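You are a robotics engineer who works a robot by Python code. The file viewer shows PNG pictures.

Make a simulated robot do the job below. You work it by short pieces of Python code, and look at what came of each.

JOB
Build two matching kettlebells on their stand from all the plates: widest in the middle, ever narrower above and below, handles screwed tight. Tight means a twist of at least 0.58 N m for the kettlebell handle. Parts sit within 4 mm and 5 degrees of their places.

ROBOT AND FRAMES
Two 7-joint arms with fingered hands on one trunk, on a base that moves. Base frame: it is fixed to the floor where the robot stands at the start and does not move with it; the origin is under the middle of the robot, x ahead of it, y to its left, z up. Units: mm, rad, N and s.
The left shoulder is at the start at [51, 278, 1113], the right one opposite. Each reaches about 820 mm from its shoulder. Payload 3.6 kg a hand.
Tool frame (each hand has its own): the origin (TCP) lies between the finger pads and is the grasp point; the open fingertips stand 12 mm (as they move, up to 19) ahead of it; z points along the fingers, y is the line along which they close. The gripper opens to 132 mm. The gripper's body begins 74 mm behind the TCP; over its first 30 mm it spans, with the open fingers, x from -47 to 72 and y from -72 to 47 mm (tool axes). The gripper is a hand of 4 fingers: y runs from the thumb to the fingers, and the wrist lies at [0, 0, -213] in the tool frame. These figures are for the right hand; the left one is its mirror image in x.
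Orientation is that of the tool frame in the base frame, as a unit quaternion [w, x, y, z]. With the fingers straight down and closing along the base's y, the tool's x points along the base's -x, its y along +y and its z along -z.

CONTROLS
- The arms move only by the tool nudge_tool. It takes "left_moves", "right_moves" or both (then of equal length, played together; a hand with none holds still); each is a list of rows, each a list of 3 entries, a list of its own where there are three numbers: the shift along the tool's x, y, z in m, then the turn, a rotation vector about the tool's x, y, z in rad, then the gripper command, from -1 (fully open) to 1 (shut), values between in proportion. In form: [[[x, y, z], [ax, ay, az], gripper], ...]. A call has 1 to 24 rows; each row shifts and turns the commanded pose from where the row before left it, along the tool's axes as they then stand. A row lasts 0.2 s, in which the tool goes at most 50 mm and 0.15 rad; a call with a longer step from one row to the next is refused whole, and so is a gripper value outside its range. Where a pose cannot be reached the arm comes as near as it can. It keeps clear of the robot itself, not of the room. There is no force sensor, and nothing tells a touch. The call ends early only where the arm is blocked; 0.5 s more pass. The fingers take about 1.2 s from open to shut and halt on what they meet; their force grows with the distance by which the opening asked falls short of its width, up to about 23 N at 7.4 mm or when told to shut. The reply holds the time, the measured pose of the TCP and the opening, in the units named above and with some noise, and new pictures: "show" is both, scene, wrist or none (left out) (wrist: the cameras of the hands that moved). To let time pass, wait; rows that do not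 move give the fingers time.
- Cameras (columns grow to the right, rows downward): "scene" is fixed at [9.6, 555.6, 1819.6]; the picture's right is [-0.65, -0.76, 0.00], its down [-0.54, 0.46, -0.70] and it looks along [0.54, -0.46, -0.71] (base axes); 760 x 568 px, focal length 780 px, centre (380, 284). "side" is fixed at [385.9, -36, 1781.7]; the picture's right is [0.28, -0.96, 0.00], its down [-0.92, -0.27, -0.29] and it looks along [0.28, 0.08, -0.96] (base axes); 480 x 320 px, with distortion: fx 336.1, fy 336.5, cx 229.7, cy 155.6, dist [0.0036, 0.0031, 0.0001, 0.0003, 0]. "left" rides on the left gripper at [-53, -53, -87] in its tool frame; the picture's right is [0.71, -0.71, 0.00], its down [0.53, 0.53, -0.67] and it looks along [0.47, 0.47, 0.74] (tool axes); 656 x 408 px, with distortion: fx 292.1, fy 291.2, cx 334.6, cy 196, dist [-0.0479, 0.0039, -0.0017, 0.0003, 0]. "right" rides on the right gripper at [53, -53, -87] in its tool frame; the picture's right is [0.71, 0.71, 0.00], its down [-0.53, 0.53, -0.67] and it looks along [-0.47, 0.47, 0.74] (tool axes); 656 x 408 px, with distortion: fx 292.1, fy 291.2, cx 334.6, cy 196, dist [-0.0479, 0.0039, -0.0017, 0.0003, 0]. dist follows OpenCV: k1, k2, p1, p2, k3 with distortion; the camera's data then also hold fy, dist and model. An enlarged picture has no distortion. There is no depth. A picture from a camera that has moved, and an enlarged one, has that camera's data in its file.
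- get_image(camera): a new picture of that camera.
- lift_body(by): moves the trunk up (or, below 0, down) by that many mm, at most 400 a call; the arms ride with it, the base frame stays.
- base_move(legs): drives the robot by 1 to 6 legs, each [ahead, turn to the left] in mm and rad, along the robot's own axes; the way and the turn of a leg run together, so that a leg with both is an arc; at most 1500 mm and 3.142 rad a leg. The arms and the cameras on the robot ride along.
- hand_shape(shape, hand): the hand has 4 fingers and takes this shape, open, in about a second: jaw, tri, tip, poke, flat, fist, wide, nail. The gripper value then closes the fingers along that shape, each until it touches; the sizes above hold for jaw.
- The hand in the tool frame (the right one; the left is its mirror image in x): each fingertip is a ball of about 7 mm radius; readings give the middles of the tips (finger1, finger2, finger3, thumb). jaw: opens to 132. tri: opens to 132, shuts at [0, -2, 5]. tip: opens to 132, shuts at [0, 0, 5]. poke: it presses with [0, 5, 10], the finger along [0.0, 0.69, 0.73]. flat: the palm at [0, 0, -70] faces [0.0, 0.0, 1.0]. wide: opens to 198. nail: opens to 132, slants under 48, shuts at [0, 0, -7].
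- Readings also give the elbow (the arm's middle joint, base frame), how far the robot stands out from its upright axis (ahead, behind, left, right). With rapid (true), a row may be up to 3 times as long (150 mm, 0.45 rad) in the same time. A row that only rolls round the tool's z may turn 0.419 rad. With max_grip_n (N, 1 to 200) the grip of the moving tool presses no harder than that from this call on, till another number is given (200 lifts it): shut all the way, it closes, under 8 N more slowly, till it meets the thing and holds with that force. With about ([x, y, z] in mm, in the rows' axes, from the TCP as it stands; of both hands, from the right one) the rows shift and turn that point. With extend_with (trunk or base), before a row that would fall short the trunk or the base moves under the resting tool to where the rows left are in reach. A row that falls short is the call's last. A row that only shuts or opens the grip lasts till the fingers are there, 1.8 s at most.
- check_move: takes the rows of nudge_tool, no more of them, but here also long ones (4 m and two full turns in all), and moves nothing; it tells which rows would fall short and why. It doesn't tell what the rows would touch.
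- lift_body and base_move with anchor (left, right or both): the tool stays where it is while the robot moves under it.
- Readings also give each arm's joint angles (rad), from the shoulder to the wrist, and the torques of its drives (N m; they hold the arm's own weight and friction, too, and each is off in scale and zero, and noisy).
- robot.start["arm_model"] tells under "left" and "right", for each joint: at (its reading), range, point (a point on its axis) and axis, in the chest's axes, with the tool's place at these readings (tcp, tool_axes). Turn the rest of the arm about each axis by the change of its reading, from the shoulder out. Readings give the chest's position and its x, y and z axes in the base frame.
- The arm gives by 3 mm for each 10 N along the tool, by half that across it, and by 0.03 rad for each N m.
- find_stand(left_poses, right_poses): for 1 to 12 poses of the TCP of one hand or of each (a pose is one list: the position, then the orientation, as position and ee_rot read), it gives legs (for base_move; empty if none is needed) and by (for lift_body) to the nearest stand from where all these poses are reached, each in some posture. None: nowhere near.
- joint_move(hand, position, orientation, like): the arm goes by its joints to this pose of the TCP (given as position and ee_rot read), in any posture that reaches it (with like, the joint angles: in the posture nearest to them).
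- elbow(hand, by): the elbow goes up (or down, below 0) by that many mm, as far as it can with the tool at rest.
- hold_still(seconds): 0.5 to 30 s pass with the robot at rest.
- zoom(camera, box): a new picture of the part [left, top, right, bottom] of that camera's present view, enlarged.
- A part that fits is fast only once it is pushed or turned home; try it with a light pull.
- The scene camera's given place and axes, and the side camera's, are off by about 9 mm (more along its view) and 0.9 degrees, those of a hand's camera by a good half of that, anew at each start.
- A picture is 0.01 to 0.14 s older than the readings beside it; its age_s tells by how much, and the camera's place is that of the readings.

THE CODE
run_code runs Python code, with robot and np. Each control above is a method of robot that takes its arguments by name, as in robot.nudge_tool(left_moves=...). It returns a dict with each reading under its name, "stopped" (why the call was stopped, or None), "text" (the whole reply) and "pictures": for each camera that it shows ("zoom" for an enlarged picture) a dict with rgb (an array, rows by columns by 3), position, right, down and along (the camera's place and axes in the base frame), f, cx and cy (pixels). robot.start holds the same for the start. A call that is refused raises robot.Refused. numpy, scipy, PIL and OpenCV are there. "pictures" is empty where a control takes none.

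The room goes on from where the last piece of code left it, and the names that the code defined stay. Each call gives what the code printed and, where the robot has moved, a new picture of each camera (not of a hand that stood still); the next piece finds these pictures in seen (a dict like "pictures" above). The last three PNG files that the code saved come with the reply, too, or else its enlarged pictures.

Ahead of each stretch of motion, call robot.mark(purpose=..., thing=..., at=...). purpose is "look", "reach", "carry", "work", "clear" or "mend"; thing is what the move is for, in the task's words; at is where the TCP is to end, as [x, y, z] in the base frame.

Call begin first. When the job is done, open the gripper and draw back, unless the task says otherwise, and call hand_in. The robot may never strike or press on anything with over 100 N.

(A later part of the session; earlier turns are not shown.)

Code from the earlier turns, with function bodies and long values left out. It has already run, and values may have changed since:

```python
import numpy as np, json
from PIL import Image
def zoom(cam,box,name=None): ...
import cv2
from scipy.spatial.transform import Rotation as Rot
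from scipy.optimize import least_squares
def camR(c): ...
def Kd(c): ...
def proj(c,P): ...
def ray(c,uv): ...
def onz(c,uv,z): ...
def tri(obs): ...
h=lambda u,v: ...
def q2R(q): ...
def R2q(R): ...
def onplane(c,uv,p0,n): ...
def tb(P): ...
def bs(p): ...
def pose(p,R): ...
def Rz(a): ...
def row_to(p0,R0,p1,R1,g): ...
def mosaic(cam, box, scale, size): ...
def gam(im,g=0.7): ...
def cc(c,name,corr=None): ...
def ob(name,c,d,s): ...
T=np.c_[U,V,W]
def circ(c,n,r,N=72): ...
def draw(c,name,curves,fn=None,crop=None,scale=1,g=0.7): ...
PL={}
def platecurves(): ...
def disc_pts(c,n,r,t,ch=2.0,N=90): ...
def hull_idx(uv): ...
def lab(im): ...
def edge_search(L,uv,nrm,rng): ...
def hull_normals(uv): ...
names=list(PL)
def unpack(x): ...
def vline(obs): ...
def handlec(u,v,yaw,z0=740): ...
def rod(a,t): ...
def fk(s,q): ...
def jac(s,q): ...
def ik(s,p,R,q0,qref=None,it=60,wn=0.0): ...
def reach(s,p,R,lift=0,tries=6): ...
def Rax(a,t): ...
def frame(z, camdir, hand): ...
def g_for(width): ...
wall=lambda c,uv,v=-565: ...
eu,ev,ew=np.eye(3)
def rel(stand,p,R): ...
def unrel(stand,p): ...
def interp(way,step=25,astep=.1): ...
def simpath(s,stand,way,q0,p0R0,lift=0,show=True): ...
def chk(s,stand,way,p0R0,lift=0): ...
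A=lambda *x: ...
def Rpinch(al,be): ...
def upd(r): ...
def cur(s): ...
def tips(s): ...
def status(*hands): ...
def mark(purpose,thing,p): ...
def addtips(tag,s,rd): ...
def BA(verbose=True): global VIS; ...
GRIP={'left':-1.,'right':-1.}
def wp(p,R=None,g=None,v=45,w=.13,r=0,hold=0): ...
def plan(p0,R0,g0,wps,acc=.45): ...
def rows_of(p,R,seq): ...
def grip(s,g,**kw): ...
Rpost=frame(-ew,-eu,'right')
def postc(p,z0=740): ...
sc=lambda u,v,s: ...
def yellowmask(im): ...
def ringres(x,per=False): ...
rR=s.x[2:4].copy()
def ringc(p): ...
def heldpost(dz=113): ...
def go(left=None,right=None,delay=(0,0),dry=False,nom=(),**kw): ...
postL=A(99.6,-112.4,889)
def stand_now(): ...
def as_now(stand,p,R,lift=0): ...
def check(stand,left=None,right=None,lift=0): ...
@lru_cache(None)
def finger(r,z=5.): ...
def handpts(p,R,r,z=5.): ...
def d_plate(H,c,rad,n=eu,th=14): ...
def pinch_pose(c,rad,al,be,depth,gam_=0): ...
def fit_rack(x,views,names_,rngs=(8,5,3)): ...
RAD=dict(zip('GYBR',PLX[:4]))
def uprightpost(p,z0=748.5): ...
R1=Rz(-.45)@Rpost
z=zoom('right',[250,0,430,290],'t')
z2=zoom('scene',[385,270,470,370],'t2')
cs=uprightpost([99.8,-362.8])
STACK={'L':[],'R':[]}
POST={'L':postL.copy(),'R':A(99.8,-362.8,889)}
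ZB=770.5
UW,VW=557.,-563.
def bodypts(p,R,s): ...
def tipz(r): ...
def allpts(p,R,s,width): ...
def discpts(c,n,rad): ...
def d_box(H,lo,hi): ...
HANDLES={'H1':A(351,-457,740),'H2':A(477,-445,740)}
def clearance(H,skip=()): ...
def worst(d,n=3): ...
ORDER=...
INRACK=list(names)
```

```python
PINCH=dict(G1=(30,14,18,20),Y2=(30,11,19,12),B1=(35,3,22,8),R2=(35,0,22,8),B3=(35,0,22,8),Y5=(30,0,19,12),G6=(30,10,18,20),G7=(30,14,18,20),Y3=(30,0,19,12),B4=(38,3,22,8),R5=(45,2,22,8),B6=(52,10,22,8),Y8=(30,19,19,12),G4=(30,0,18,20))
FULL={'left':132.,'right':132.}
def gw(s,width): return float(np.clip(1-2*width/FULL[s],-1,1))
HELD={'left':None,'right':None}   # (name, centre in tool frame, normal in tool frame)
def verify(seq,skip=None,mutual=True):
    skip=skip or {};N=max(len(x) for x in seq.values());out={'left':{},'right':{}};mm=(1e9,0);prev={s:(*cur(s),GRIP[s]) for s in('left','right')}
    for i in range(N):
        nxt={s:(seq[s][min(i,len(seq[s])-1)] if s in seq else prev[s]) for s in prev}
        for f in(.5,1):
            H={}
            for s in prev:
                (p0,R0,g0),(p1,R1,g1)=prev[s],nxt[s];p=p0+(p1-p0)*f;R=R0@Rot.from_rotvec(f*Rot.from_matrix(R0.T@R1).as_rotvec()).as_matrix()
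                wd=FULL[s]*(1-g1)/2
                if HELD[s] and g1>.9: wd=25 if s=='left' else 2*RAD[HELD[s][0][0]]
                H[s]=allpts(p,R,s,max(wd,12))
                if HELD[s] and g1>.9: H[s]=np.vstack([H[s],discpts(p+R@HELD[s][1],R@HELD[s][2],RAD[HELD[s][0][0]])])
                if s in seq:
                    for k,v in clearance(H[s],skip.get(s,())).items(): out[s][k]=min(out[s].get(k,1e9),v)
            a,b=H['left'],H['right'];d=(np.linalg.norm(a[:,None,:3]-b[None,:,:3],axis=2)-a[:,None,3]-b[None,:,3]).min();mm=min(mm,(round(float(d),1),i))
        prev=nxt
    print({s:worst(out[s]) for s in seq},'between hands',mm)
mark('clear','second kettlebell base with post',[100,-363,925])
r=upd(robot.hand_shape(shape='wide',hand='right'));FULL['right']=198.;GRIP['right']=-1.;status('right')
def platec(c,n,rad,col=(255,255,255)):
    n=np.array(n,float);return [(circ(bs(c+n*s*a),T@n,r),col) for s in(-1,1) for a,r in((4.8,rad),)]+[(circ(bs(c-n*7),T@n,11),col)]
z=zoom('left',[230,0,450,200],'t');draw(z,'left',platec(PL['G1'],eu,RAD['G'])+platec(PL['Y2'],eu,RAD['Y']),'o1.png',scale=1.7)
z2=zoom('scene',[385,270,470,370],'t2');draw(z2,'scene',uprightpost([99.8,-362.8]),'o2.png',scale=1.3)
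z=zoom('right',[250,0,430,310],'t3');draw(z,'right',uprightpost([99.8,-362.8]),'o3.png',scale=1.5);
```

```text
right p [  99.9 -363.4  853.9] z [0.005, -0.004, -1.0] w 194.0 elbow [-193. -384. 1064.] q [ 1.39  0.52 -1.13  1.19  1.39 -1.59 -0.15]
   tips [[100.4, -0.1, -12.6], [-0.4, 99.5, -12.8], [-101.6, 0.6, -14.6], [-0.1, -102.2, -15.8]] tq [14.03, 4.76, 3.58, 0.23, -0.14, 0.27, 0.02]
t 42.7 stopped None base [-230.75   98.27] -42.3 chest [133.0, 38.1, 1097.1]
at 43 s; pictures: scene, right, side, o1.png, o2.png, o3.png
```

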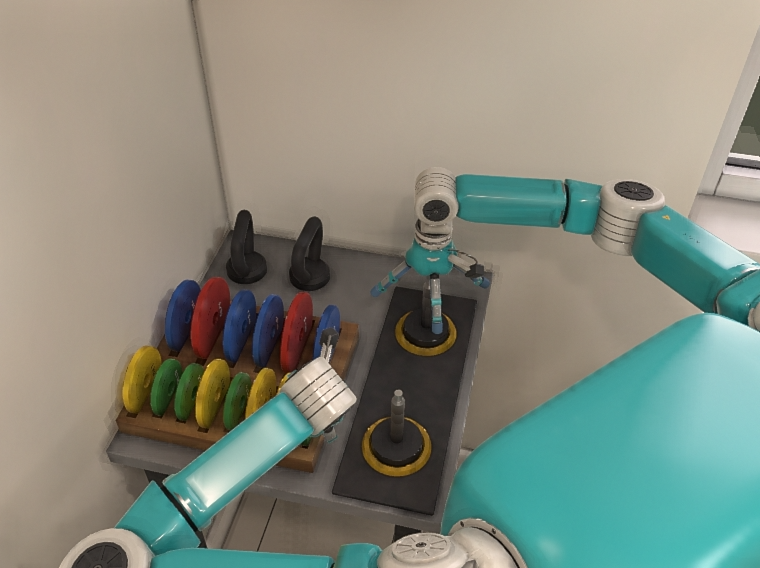

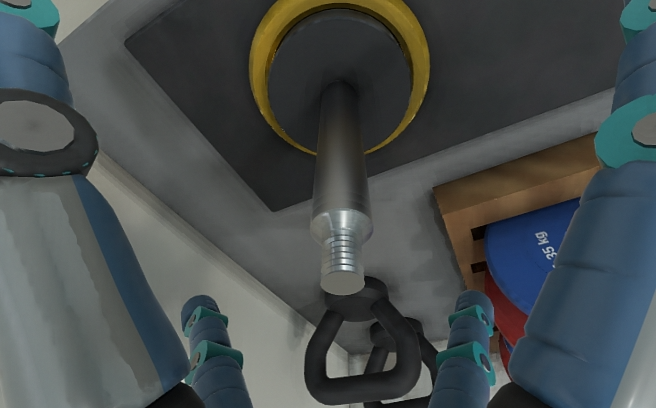

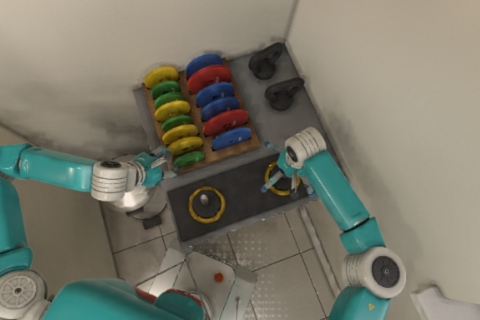

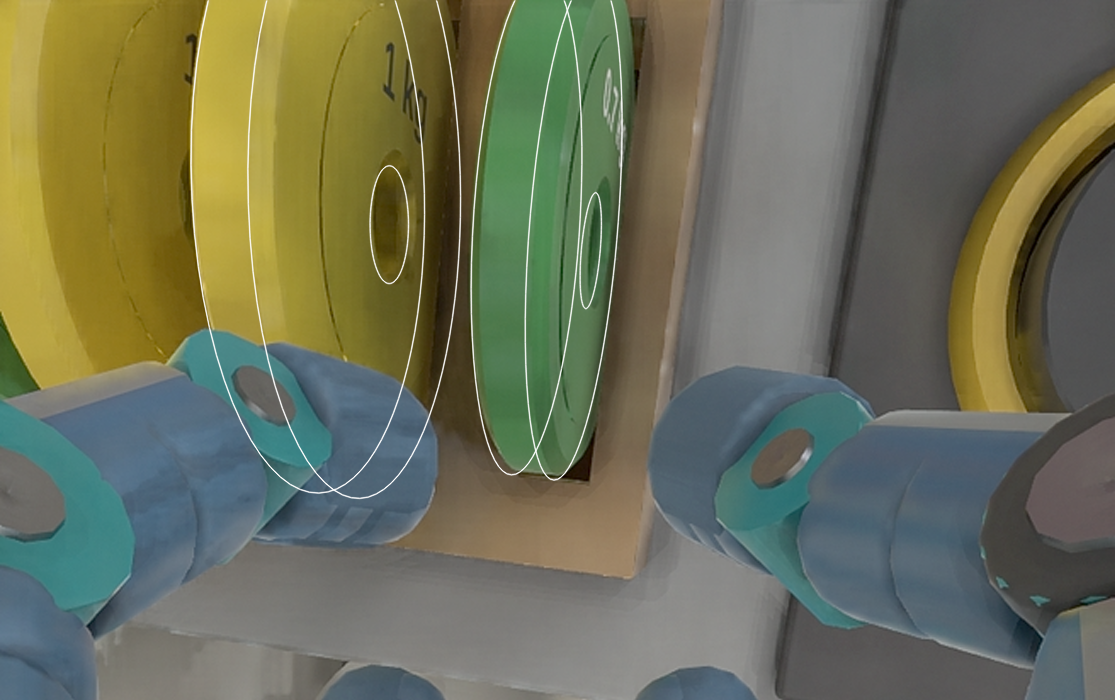

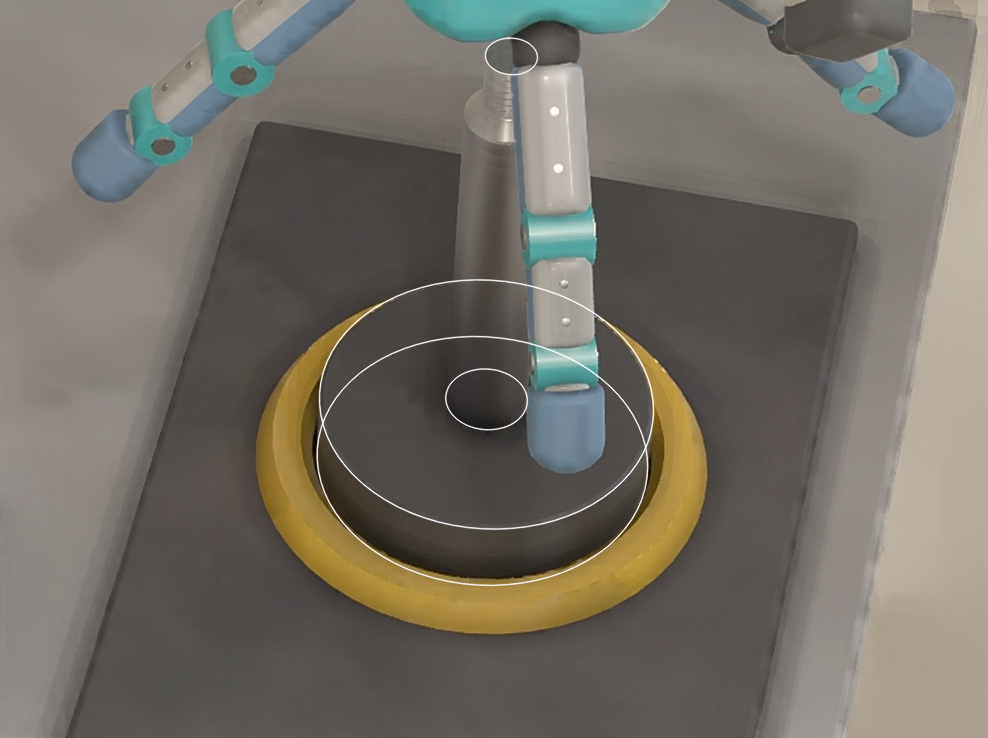

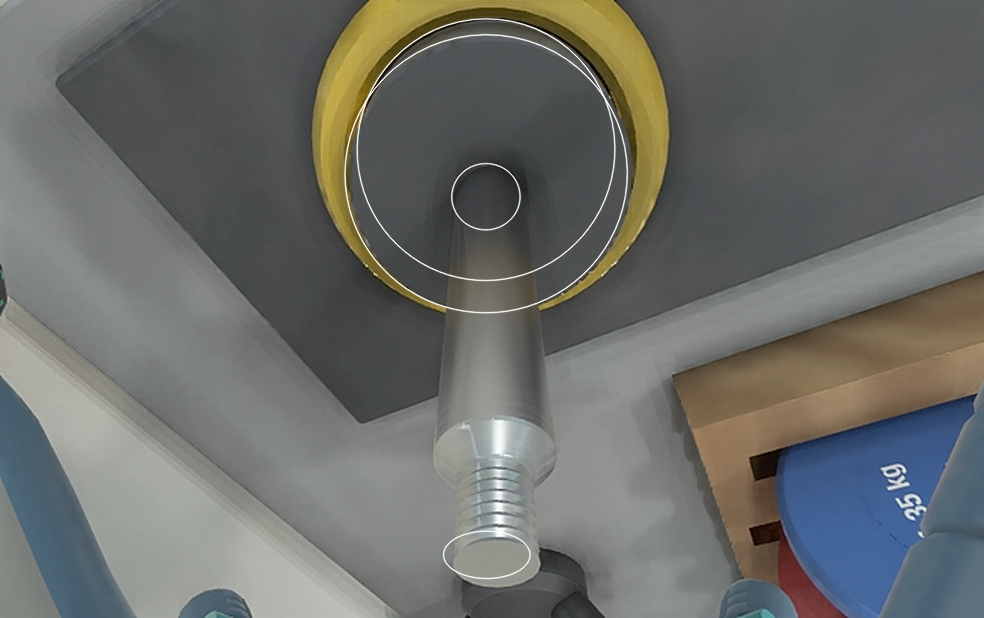

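```python
POST['R']=A(100.3,-362.6,889)
HO=A(270,-165,975)
def Rrecv(th,n=eu):
    t=np.radians(th);return frame(n,ew*np.cos(t)+ev*np.sin(t),'right')
n='G1';pG,RG=pinch_pose(PL[n],RAD[n[0]],*PINCH[n])
p,R=cur('right')
wr=[wp([100,-363,935],R,gw('right',112),r=30),wp(HO-eu*95,Rrecv(115))]
wl=[wp(pG-RG[:,2]*35,RG,gw('left',35),r=10,v=30),wp(pG,v=12)]
seq=go(left=wl,right=wr,dry=True);verify(seq)
mark('reach','first green plate',pG)
go(left=wl,right=wr);status()
z=zoom('left',[200,0,480,300],'t');draw(z,'left',platec(PL['G1'],eu,RAD['G'])+platec(PL['Y2'],eu,RAD['Y']),'o1.png',scale=1.7);
```

```text
17 rows {'left': 7, 'right': 17} every row is in reach left 
{'left': [('G1', -0.1), ('Y2', 3.2), ('rack', 25.5)], 'right': [('postR', 37.6), ('postL', 39.2), ('B1', 89.8)]} between hands (27.5, 16)
left rows 17 err [-1.1  1.5  1.3] rot deg [0.12 0.23 0.07]
right rows 17 err [ 0.5 -1.2 -1.3] rot deg [0.24 0.46 0.29]
left p [237.6 -92.  823.3] z [0.239, -0.483, -0.842] w 35.8 elbow [288. 281. 998.] q [ 0.92  0.95 -1.02  2.13 -2.38  1.28 -0.21]
   tips [[-23.4, -0.2, 4.5], [0.2, 24.4, 5.1], [24.2, -0.2, 5.3], [0.6, -24.4, 5.2]] tq [12.02, 4.66, 5.08, 1.58, -0.21, -0.23, -0.08]
right p [ 175.5 -166.2  973.7] z [1.0, 0.005, -0.008] w 111.7 elbow [-268. -281.  848.] q [ 0.62  0.21 -0.81  2.   -0.16 -0.75  1.03]
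   tips [[61.4, -0.2, 5.0], [0.1, 62.1, 6.1], [-62.1, -0.4, 4.5], [-0.4, -63.0, 5.3]] tq [9.47, 0.31, 2.2, 3.28, -0.33, 0.82, 0.12]
t 47.2 stopped None base [-230.75   98.27] -42.2 chest [132.6, 37.9, 1095.4]
at 47 s; pictures: scene, right, left, side, o1.png
```

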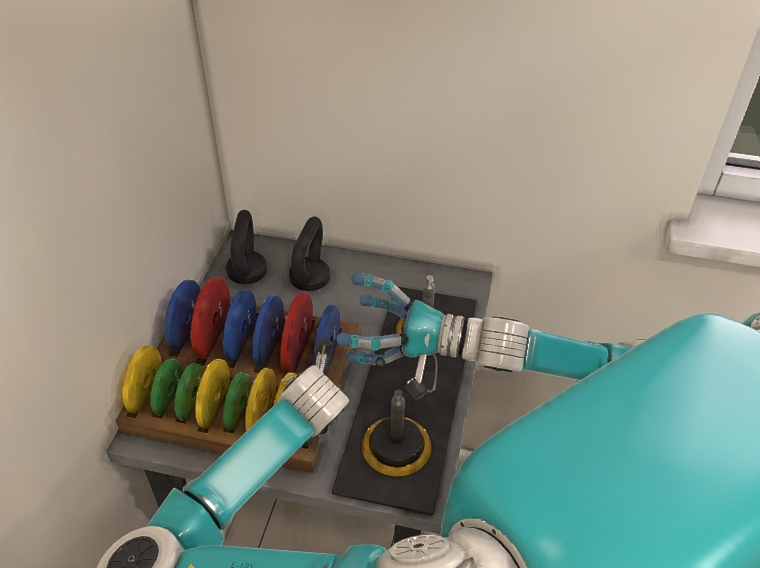

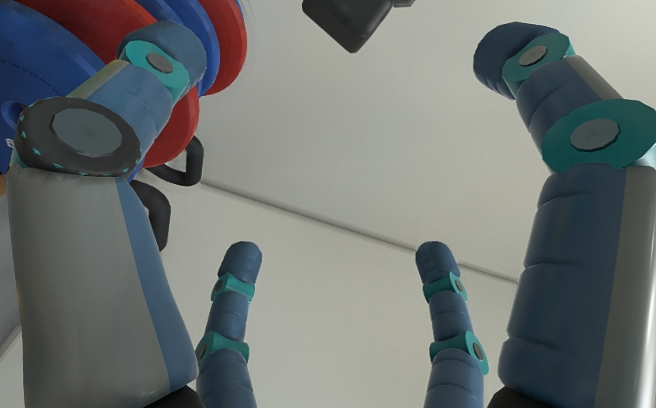

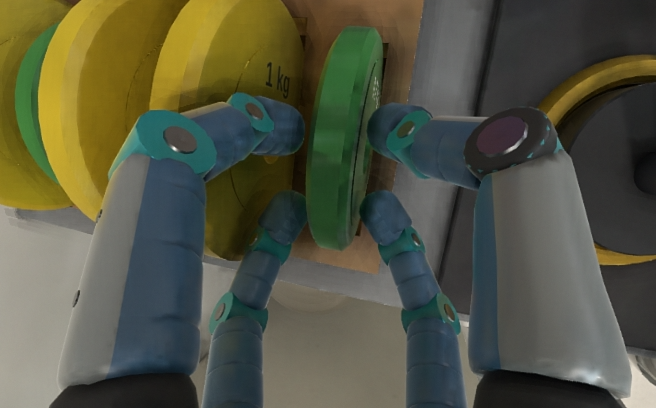

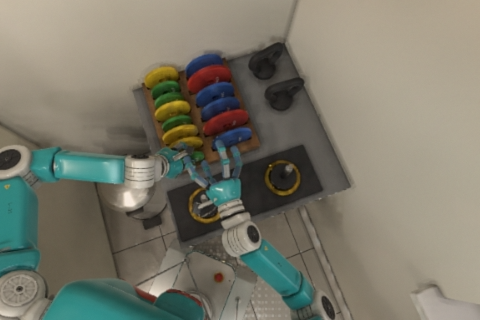

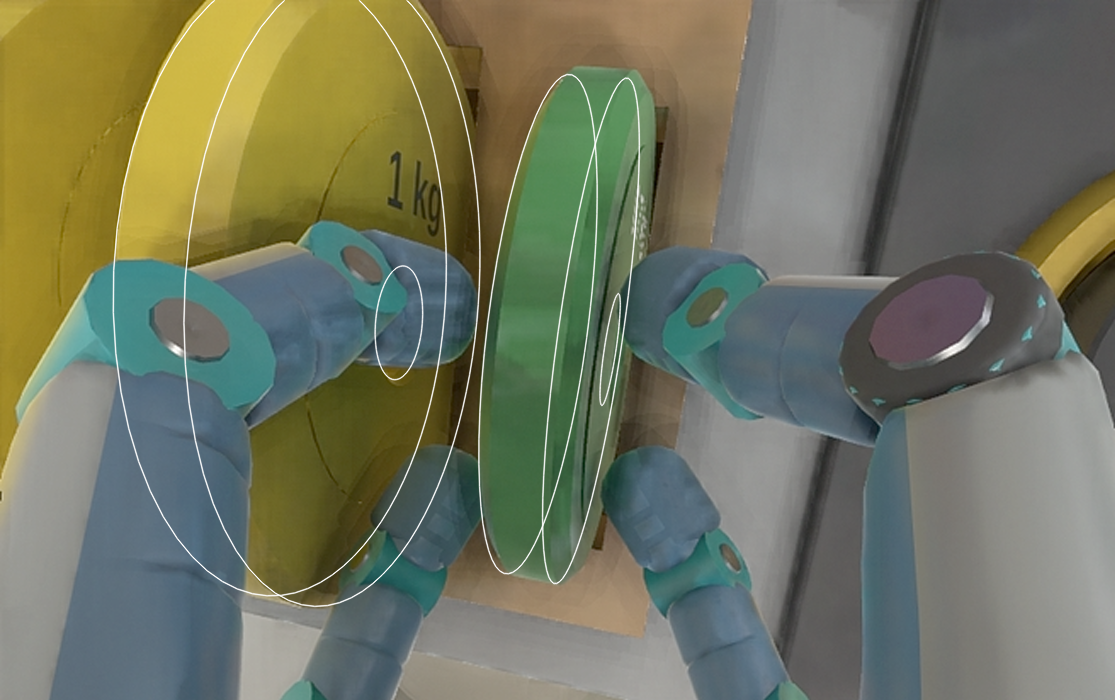

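```python
grip('left',1);status('left')
def take(n):
    p,R=cur('left');HELD['left']=(n,R.T@(PL[n]-p),R.T@eu);INRACK.remove(n)
take('G1')
p,R=cur('left');pH=HO-R@HELD['left'][1]
wl=[wp(p+[0,0,40],R,v=15,r=10),wp([pH[0],p[1]-10,pH[2]-40],r=40,v=38),wp(pH,v=38)]
seq=go(left=wl,dry=True);verify(seq,{'left':['rack','table']})
```

```text
left p [235.9 -92.5 821.7] z [0.229, -0.481, -0.846] w 23.0 elbow [288. 281. 998.] q [ 0.92  0.95 -1.02  2.13 -2.37  1.27 -0.22]
   tips [[-14.9, -0.4, 3.4], [-0.1, 16.1, 3.9], [17.6, -0.1, 4.9], [-0.8, -14.8, 3.8]] tq [12.9, 6.5, 6.03, 0.4, -0.88, 0.12, -0.12]
t 48.7 stopped None base [-230.75   98.27] -42.2 chest [132.4, 37.8, 1095.4]
9 rows {'left': 9} every row is in reach left 
{'left': [('Y2', 8.6), ('B1', 32.4), ('Y3', 48.2)]} between hands (15.8, 3)
at 49 s; pictures: scene, left, side
```

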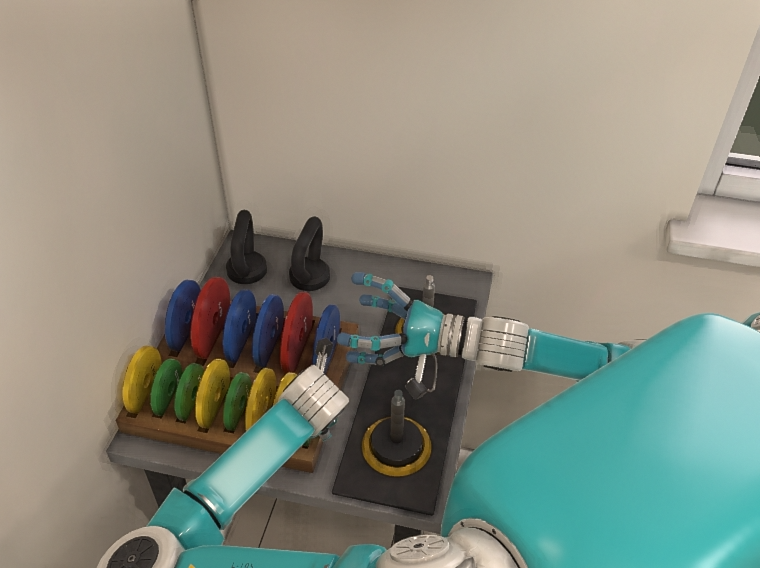

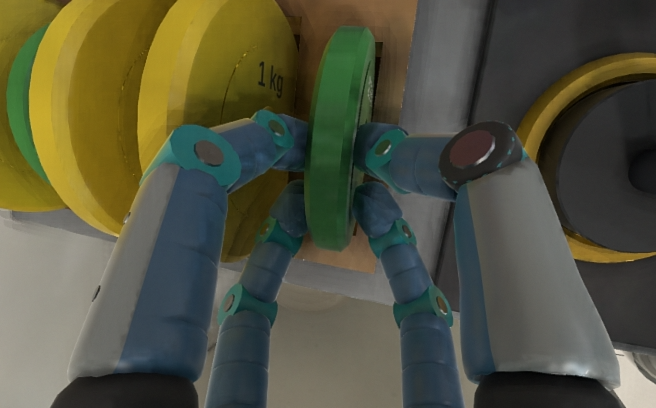

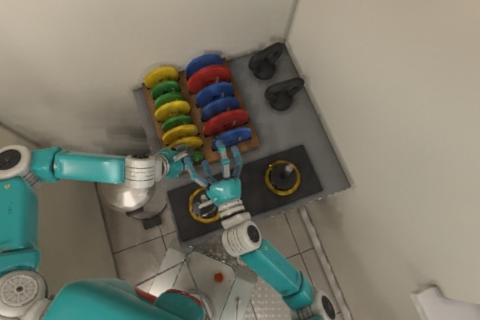

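```python
wl=[wp(p+[1,0,35],R,v=15,r=5),wp(p+[4,0,125],r=35,v=38),wp(pH,v=38)]
seq=go(left=wl,dry=True);verify(seq,{'left':['rack','table']})
mark('carry','first green plate',pH)
go(left=wl);status('left')
def heldpose(s): p,R=cur(s);return p+R@HELD[s][1],R@HELD[s][2]
def boxfor(cam,P,pad,size):
    c=cc(robot.get_image(camera=cam)['pictures'][cam],cam);uv=proj(c,P);lo=np.maximum(uv.min(0)-pad,0);hi=np.minimum(uv.max(0)+pad,size)
    return [float(lo[0]),float(lo[1]),float(hi[0]),float(hi[1])]
SIZE=dict(scene=(760,568),side=(480,320),left=(656,408),right=(656,408))
def shots(c,n,rad,cams):
    out={}
    for k in cams:
        if k in('left','right'): out[k]=zoom(k,[0,0,656,408])
        else: out[k]=zoom(k,boxfor(k,circ(bs(c),T@n,rad),14 if k=='scene' else 8,SIZE[k]))
    return out
def sheet(V,curves,fn='o1.png',H=520):
    ims=[]
    for k,z in V.items():
        ims.append(draw(z,k,curves,scale=H/z['rgb'].shape[0]))
    rows=[ims[i:i+2] for i in range(0,len(ims),2)];rows=[np.hstack([x[:H-1] for x in r]) for r in rows];w=max(r.shape[1] for r in rows)
    Image.fromarray(np.vstack([np.pad(r,((0,0),(0,w-r.shape[1]),(0,0))) for r in rows])).save(fn)
c,nn=heldpose('left');V_=shots(c,nn,RAD['G'],['left','right','scene','side']);sheet(V_,platec(c,nn,RAD['G']))
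```

```text
9 rows {'left': 9} every row is in reach left 
{'left': [('Y2', 8.4), ('B1', 32.3), ('Y3', 49.2)]} between hands (7.8, 5)
left rows 9 err [ 0.9 -1.   2. ] rot deg [ 0.19 -0.42  0.25]
left p [ 266.8 -152.6 1008. ] z [0.237, -0.477, -0.846] w 21.5 elbow [ 298.  214. 1099.] q [ 1.33  0.9  -0.84  1.9  -1.95  1.51 -0.36]
   tips [[-13.4, 0.2, 3.9], [-0.5, 13.8, 4.0], [12.9, 0.5, 2.7], [-0.3, -11.9, 1.9]] tq [17.58, 5.33, 8.21, 0.37, -0.85, -1.01, -0.07]
t 50.9 stopped None base [-230.83   98.33] -42.3 chest [134.1, 37.5, 1094.6]
at 51 s; pictures: scene, left, side, o1.png
```

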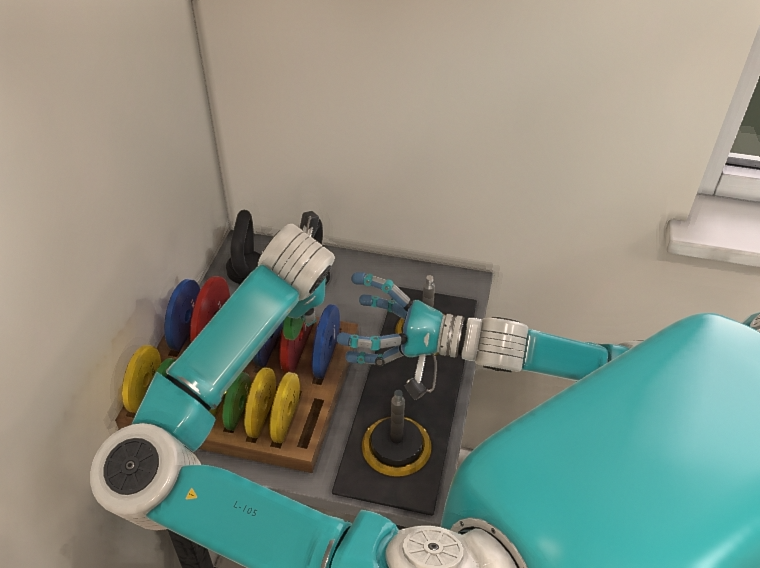

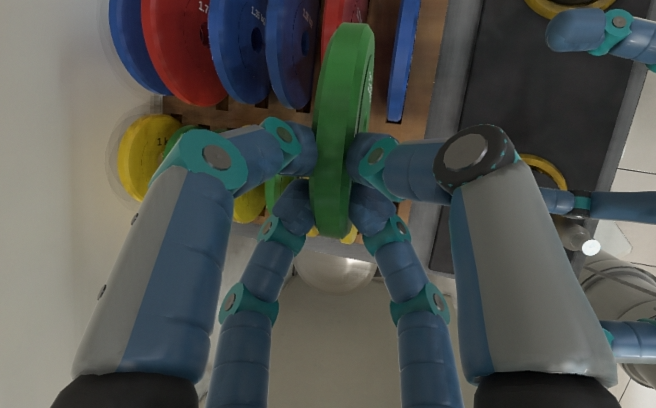

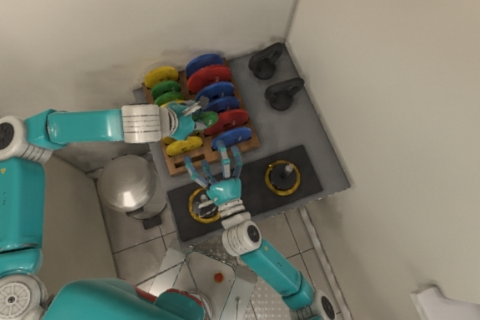

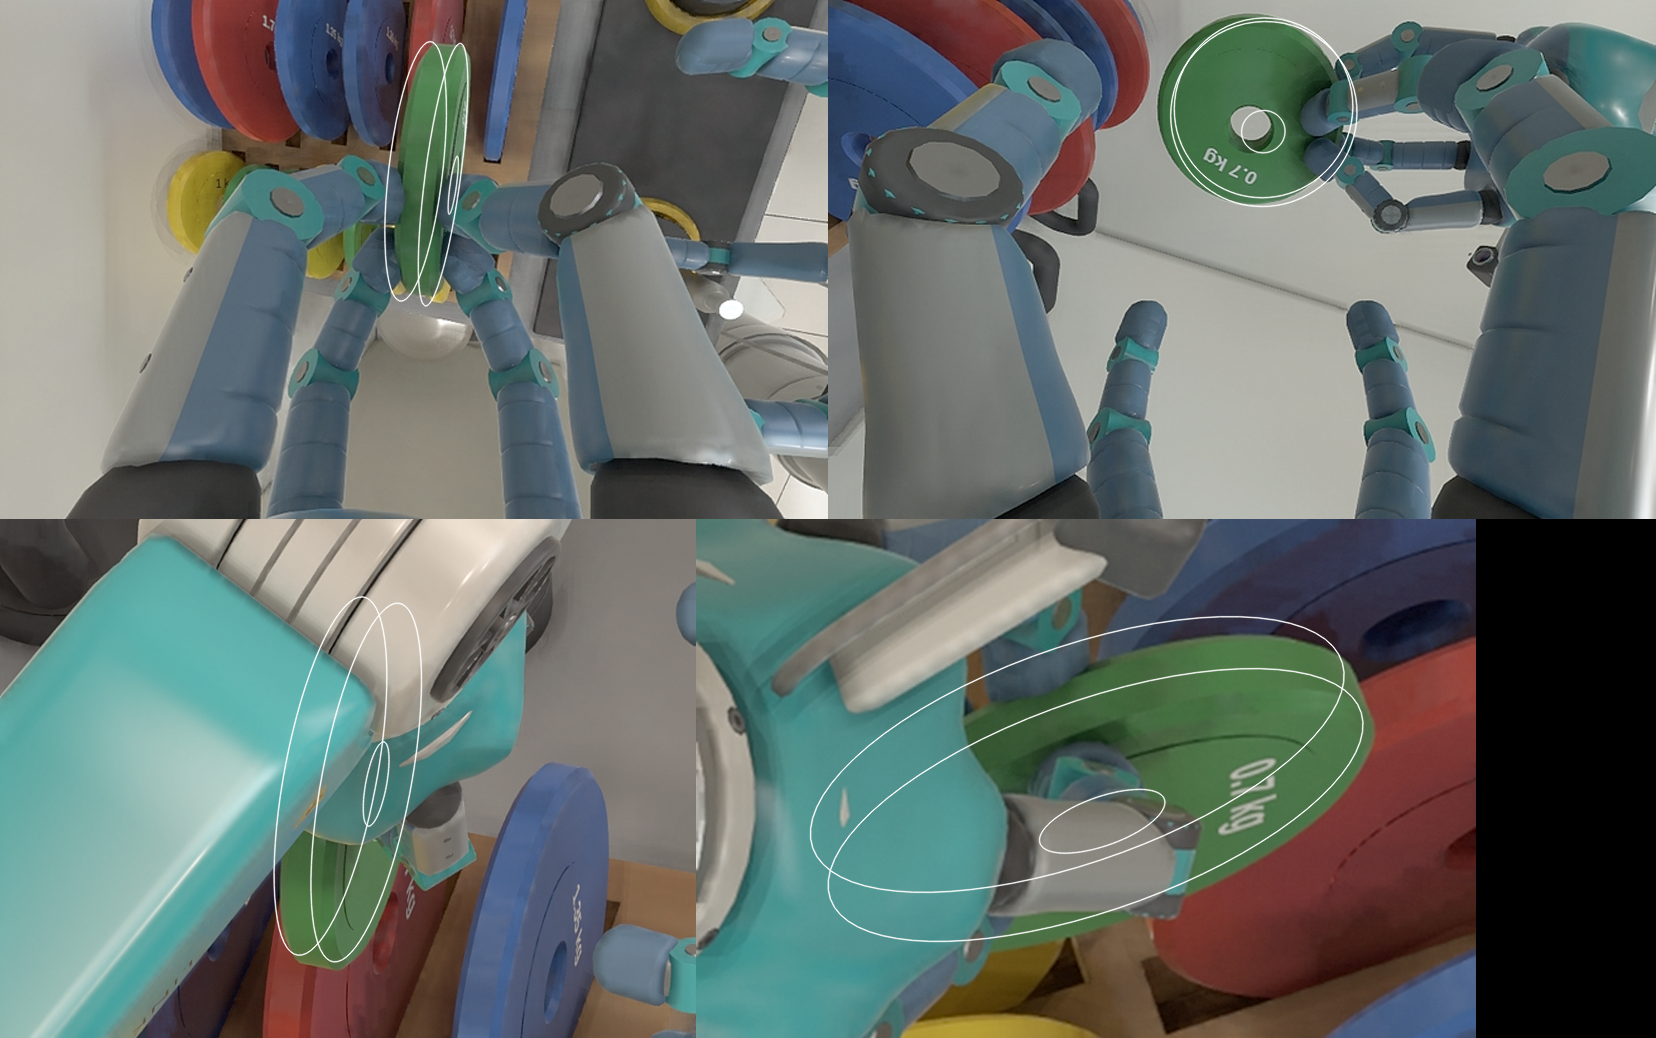

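```python
def cmask(im,col):
    hsv=cv2.cvtColor(cv2.GaussianBlur(im,(0,0),.8),cv2.COLOR_RGB2HSV).astype(int);h_,s_,v_=hsv[...,0],hsv[...,1],hsv[...,2]
    m={'G':(h_>42)&(h_<78)&(s_>75),'Y':(h_>17)&(h_<34)&(s_>130),'R':((h_<7)|(h_>170))&(s_>115),'B':(h_>106)&(h_<122)&(s_>125)}[col]&(v_>18)
    return cv2.morphologyEx(m.astype(np.uint8),cv2.MORPH_OPEN,np.ones((3,3)))
def sdist(poly,E):
    # signed distance of points to a convex polygon (positive outside)
    d=np.roll(poly,-1,0)-poly;L=np.linalg.norm(d,axis=1);k=L>1e-6;nr=np.c_[d[k,1],-d[k,0]]/L[k,None];P=poly[k]
    if ((P-P.mean(0))*nr).sum()<0: nr=-nr
    return (E@nr.T-(P*nr).sum(1)).max(1)
def fitplate(V,c0,n0,col,sig=(6,.2),verbose=True):
    rad=RAD[col];a=np.cross(n0,[0,1.,0] if abs(n0[1])<.9 else [1.,0,0]);a/=np.linalg.norm(a);b=np.cross(n0,a);D=[]
    def pose(x): n=n0+x[3]*a+x[4]*b;return c0+x[:3],n/np.linalg.norm(n)
    def poly(cam,x):
        c,n=pose(x);P=disc_pts(bs(c),T@n,rad,14,N=48);P=P[(P-cam['position'])@cam['along']>10];uv=proj(cam,P);return uv[hull_idx(uv)]
    for k,z in V.items():
        cam=cc(z,k);m=cmask(z['rgb'],col);cs,_=cv2.findContours(m,cv2.RETR_LIST,cv2.CHAIN_APPROX_NONE);cs=[x[:,0] for x in cs if len(x)>30]
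        if not cs: continue
        E=np.vstack(cs).astype(float);E=E[(E[:,0]>2)&(E[:,1]>2)&(E[:,0]<m.shape[1]-3)&(E[:,1]<m.shape[0]-3)]
        s=cam['f']/np.linalg.norm(bs(c0)-cam['position']);E=E[np.abs(sdist(poly(cam,np.zeros(5)),E))<14*s]
        if len(E)>10: D.append((k,cam,E[::max(1,int(s))],s))
    x=np.zeros(5)
    def res(x): return np.concatenate([(sdist(poly(cam,x),E)+.5)/s*(1 if k in('left','right') else .7) for k,cam,E,s in D]+[x[:3]/sig[0],x[3:]/sig[1]])
    for fs in(2.5,1.2,.5,.3): x=least_squares(res,x,loss='cauchy',f_scale=fs,diff_step=None,x_scale=[1,1,1,.02,.02],max_nfev=25).x
    c,n=pose(x)
    if verbose: print('fit',c.round(1),n.round(3).tolist(),'shift',x[:3].round(1),{k:(int((np.abs(sdist(poly(cam,x),E)+.5)/s<.7).sum()),len(E)) for k,cam,E,s in D})
    return c,n
c1,n1=fitplate(V_,c,nn,'G');sheet(V_,platec(c1,n1,RAD['G']))
tp_=tips('left')-c1;print('tips along normal',tp_@n1,'from rim',RAD['G']-np.linalg.norm(tp_-np.outer(tp_@n1,n1),axis=1))
```

```text
fit [ 271.5 -167.6  970.4] [0.997, 0.033, 0.067] shift [ 0.4 -1.7 -6.6] {'left': (219, 544), 'right': (268, 432), 'scene': (24, 108), 'side': (73, 304)}
tips along normal [ 8.53  8.92 -9.92 -9.38] from rim [ 6.06  8.64 10.44  7.16]
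at 51 s; pictures: o1.png
```

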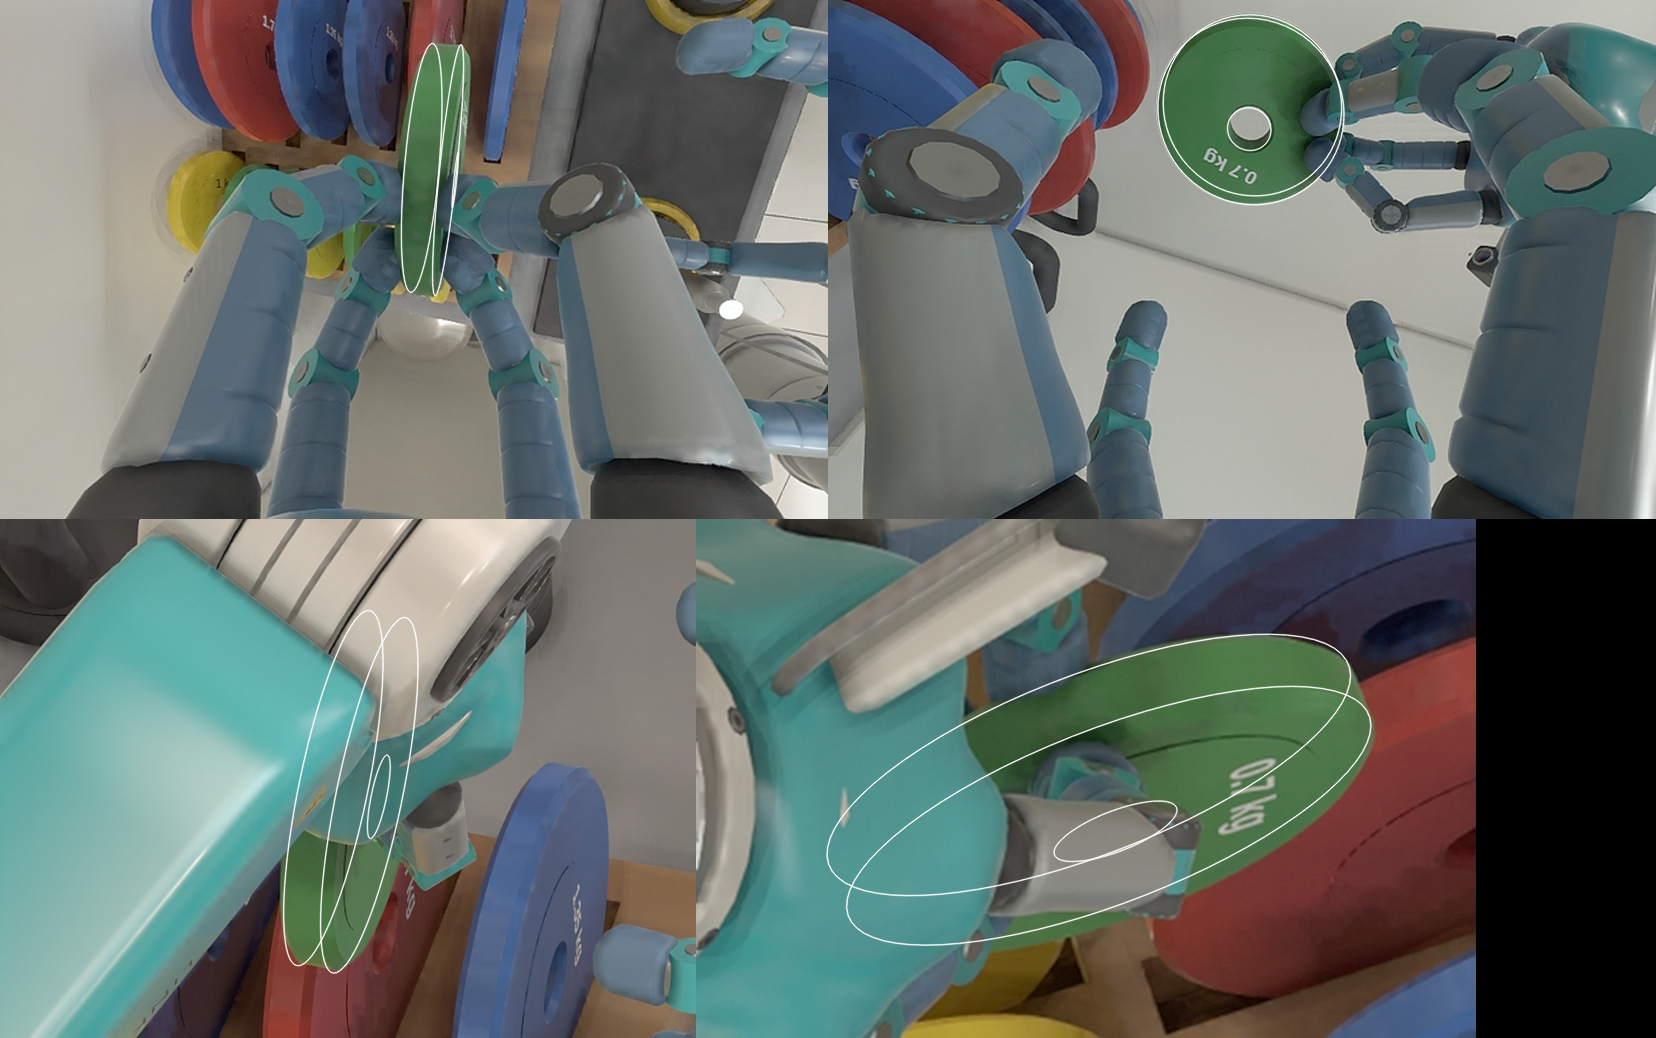

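```python
def setheld(s,name,c,n): p,R=cur(s);HELD[s]=(name,R.T@(c-p),R.T@n)
setheld('left','G1',c1,n1)
def best_roll(c,n,width,dz=5,lw=34):
    HL=allpts(*cur('left'),'left',lw);out=[]
    for th in range(85,150,3):
        H=allpts(c-n*dz,Rrecv(th,n),'right',width);out.append(((np.linalg.norm(H[:,None,:3]-HL[None,:,:3],axis=2)-H[:,None,3]-HL[None,:,3]).min(),th))
    return max(out)
d,th=best_roll(c1,n1,2*RAD['G']-6);print(d,th)
Rr=Rrecv(th,n1);pr=c1-n1*5
wr=[wp(pr-n1*35,Rr,r=10,v=35),wp(pr,v=18)]
seq=go(right=wr,dry=True);verify(seq)
mark('reach','first green plate',pr)
go(right=wr);status('right')
V_=shots(c1,n1,RAD['G'],['left','right']);c2,n2=fitplate(V_,c1,n1,'G');sheet(V_,platec(c2,n2,RAD['G']))
tp_=tips('right')-c2;print('tips along normal',tp_@n2,'radius',np.linalg.norm(tp_-np.outer(tp_@n2,n2),axis=1))
```

```text
1.0074742824705822 148
9 rows {'right': 9} every row is in reach right 
{'right': [('postL', 9.9), ('R2', 42.2), ('B1', 45.7)]} between hands (-1.6, 5)
right rows 9 err [-1.3  1.2 -1.3] rot deg [-0.35 -0.37 -0.24]
right p [ 265.3 -166.5  968.8] z [0.997, 0.03, 0.073] w 111.9 elbow [-207. -288.  892.] q [ 0.86  0.14 -0.9   1.58 -0.41 -0.5   0.85]
   tips [[61.4, -0.2, 5.0], [-0.1, 63.9, 3.4], [-62.1, -0.4, 4.5], [-0.4, -63.0, 5.3]] tq [11.62, 0.61, 4.02, 2.07, -0.16, -0.07, 0.21]
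t 53.1 stopped None base [-230.75   98.27] -42.3 chest [134.5, 38.9, 1096.1]
fit [ 272.5 -167.2  970.6] [0.997, 0.05, 0.062] shift [1.  0.4 0.2] {'left': (172, 352), 'right': (237, 388)}
tips along normal [-0.87 -4.23 -4.18 -1.62] radius [62.59 62.86 60.9  64.05]
at 53 s; pictures: scene, right, side, o1.png
```

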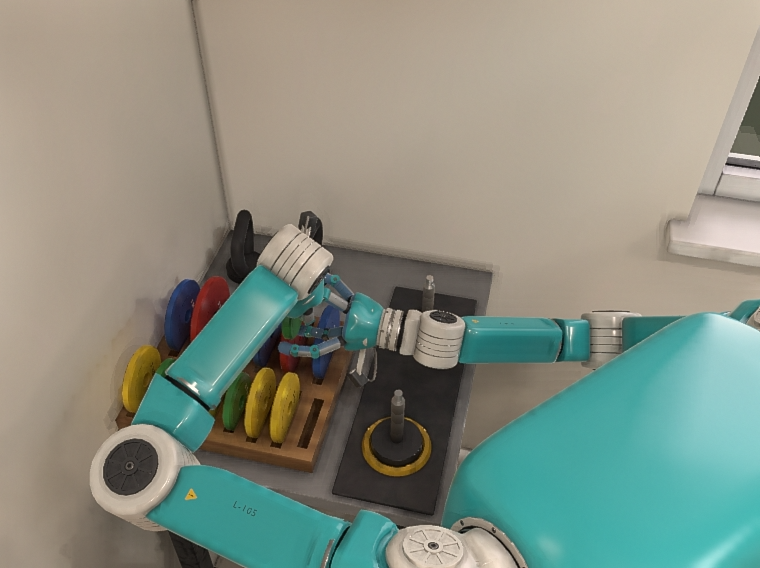

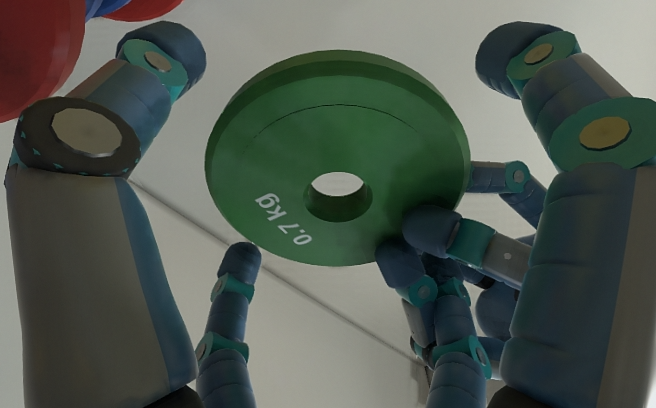

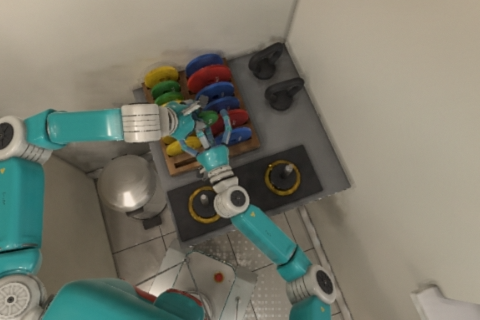

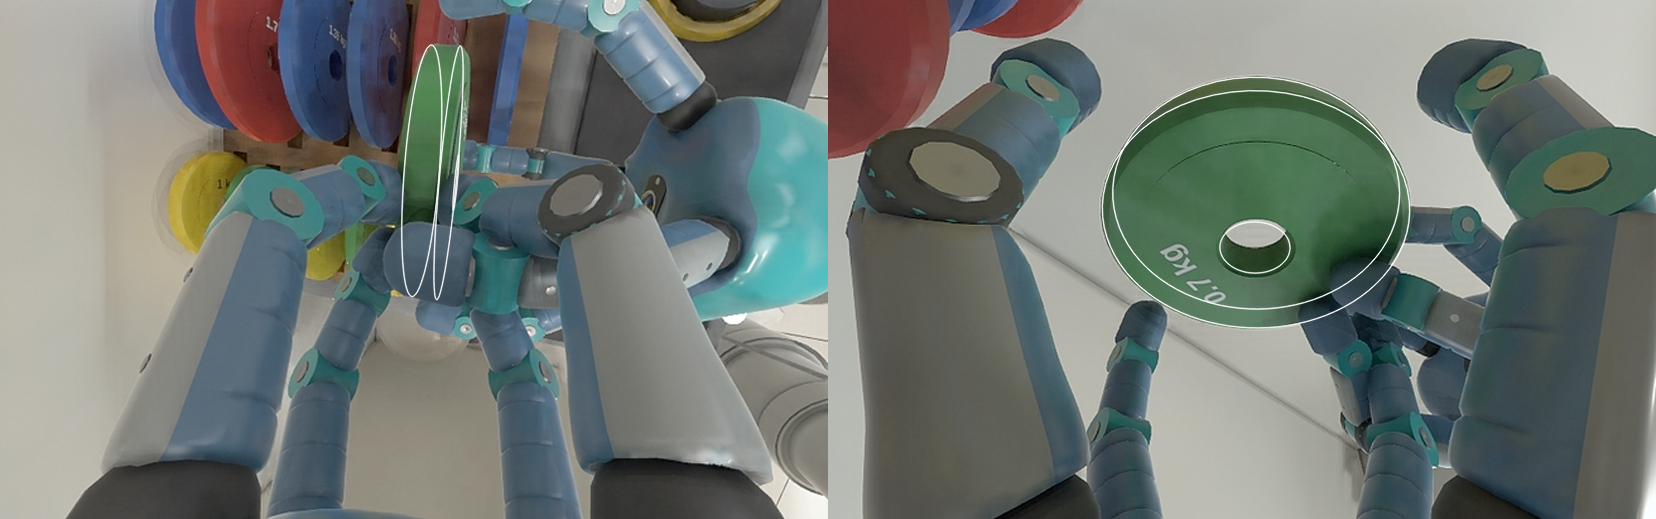

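```python
setheld('left','G1',c2,n2)
def rollcurve(c,n,width,lw,ths,dz=5):
    HL=allpts(*cur('left'),'left',lw);out=[]
    for th in ths:
        H=allpts(c-n*dz,Rrecv(th,n),'right',width);out.append(round(float((np.linalg.norm(H[:,None,:3]-HL[None,:,:3],axis=2)-H[:,None,3]-HL[None,:,3]).min()),1))
    return out
ths=list(range(90,160,5));print(ths)
for wd,lw in((88,13),(104,13),(112,13),(88,26),(88,30),(88,34)): print(wd,lw,rollcurve(c2,n2,wd,lw,ths))
p,R=cur('left');d=p+5*R[:,2]-c2;print(np.degrees(np.arctan2(d[1],d[2])),np.degrees(np.arctan2(-R[1,2],-R[2,2])))
```

```text
[90, 95, 100, 105, 110, 115, 120, 125, 130, 135, 140, 145, 150, 155]
88 13 [-12.4, -14.7, -10.5, -5.6, -0.7, 4.3, 1.4, -3.4, -8.3, -13.1, -14.2, -9.6, -4.7, 0.3]
104 13 [-12.6, -15.7, -10.6, -5.3, -0.0, 5.2, 2.7, -2.3, -7.5, -12.5, -14.2, -9.7, -4.5, 0.7]
112 13 [-12.4, -15.1, -10.4, -5.1, 0.2, 5.4, 3.1, -2.1, -7.2, -12.4, -14.8, -10.0, -4.6, 0.8]
88 26 [-8.9, -13.6, -14.1, -9.4, -4.6, 0.1, -2.9, -7.6, -12.2, -15.6, -10.9, -5.9, -0.9, 4.1]
88 30 [-7.9, -12.9, -15.3, -10.5, -5.7, -1.0, -4.1, -8.8, -13.1, -14.0, -9.7, -4.8, 0.2, 5.2]
88 34 [-6.9, -11.8, -15.3, -11.7, -7.0, -2.2, -5.3, -9.8, -13.8, -13.6, -8.9, -3.8, 1.2, 6.3]
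22.994178354416103 29.64177017984574
at 53 s; pictures: none, as the robot has not moved
```

```python
th=116;Rr=Rrecv(th,n2);pr=c2-n2*5
wr=[wp(pr-n2*6,Rrecv(157,n2),r=3,v=20),wp(pr-n2*62,Rrecv(157,n2),gw('right',108),v=30,r=3),wp(pr-n2*68,Rrecv(135,n2),r=3),wp(pr-n2*62,Rr,r=3),wp(pr,v=22)]
seq=go(right=wr,dry=True)
def verify(seq,skip=None,trace=False):
    skip=skip or {};N=max(len(x) for x in seq.values());out={'left':{},'right':{}};mm=[];prev={s:(*cur(s),GRIP[s]) for s in('left','right')}
    for i in range(N):
        nxt={s:(seq[s][min(i,len(seq[s])-1)] if s in seq else prev[s]) for s in prev};dd=1e9
        for f in(.33,.67,1):
            H={}
            for s in prev:
                (p0,R0,g0),(p1,R1,g1)=prev[s],nxt[s];p=p0+(p1-p0)*f;R=R0@Rot.from_rotvec(f*Rot.from_matrix(R0.T@R1).as_rotvec()).as_matrix()
                wd=FULL[s]*(1-g1)/2;hold=HELD[s] and g1>.9
                if hold: wd=14 if s=='left' else 2*RAD[HELD[s][0][0]]-6
                H[s]=allpts(p,R,s,max(wd,12))
                if hold: H[s]=np.vstack([H[s],discpts(p+R@HELD[s][1],R@HELD[s][2],RAD[HELD[s][0][0]])])
                if s in seq:
                    for k,v in clearance(H[s],skip.get(s,())).items(): out[s][k]=min(out[s].get(k,1e9),v)
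            a,b=H['left'],H['right'];dd=min(dd,(np.linalg.norm(a[:,None,:3]-b[None,:,:3],axis=2)-a[:,None,3]-b[None,:,3]).min())
        prev=nxt;mm.append(round(float(dd),1))
    print({s:worst(out[s]) for s in seq},'between hands',mm if trace else (min(mm),int(np.argmin(mm))))
    return min(min(min(out[s].values()) for s in seq),min(mm))
verify(seq,trace=True)
```

```text
14 rows {'right': 14} every row is in reach right 
{'right': [('postL', 0.2), ('R2', 42.1), ('B1', 44.1)]} between hands [-3.6, -1.4, 2.4, 4.6, 14.3, 17.3, 17.1, 17.7, 19.1, 21.2, 15.1, 7.2, 6.7, 6.1]
at 53 s; pictures: scene, side
```

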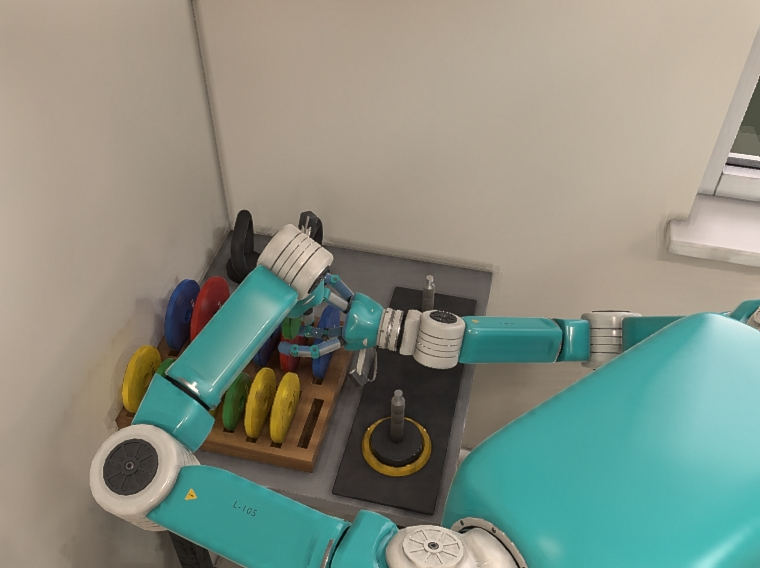

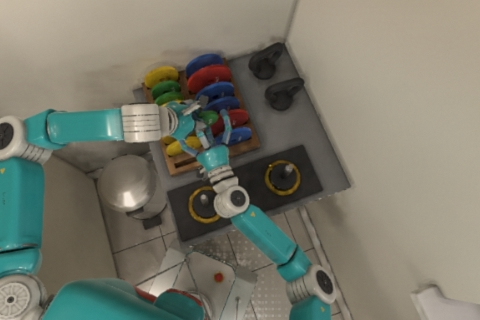

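```python
wr=[wp(pr-n2*6,Rrecv(155,n2),r=3,v=20),wp(pr-n2*46+[0,-3,3],Rrecv(155,n2),gw('right',108),v=30,r=3),wp(pr-n2*53+[0,-3,3],Rrecv(135,n2),r=3),wp(pr-n2*48,Rr,r=3),wp(pr,v=22)]
seq=go(right=wr,dry=True);verify(seq,trace=True)
```

```text
12 rows {'right': 12} every row is in reach right 
{'right': [('postL', 11.8), ('R2', 42.3), ('B1', 44.1)]} between hands [-3.7, -1.5, 0.1, 0.1, 1.8, 2.1, 4.8, 8.3, 12.0, 7.3, 6.8, 6.1]
at 53 s; pictures: scene, side
```

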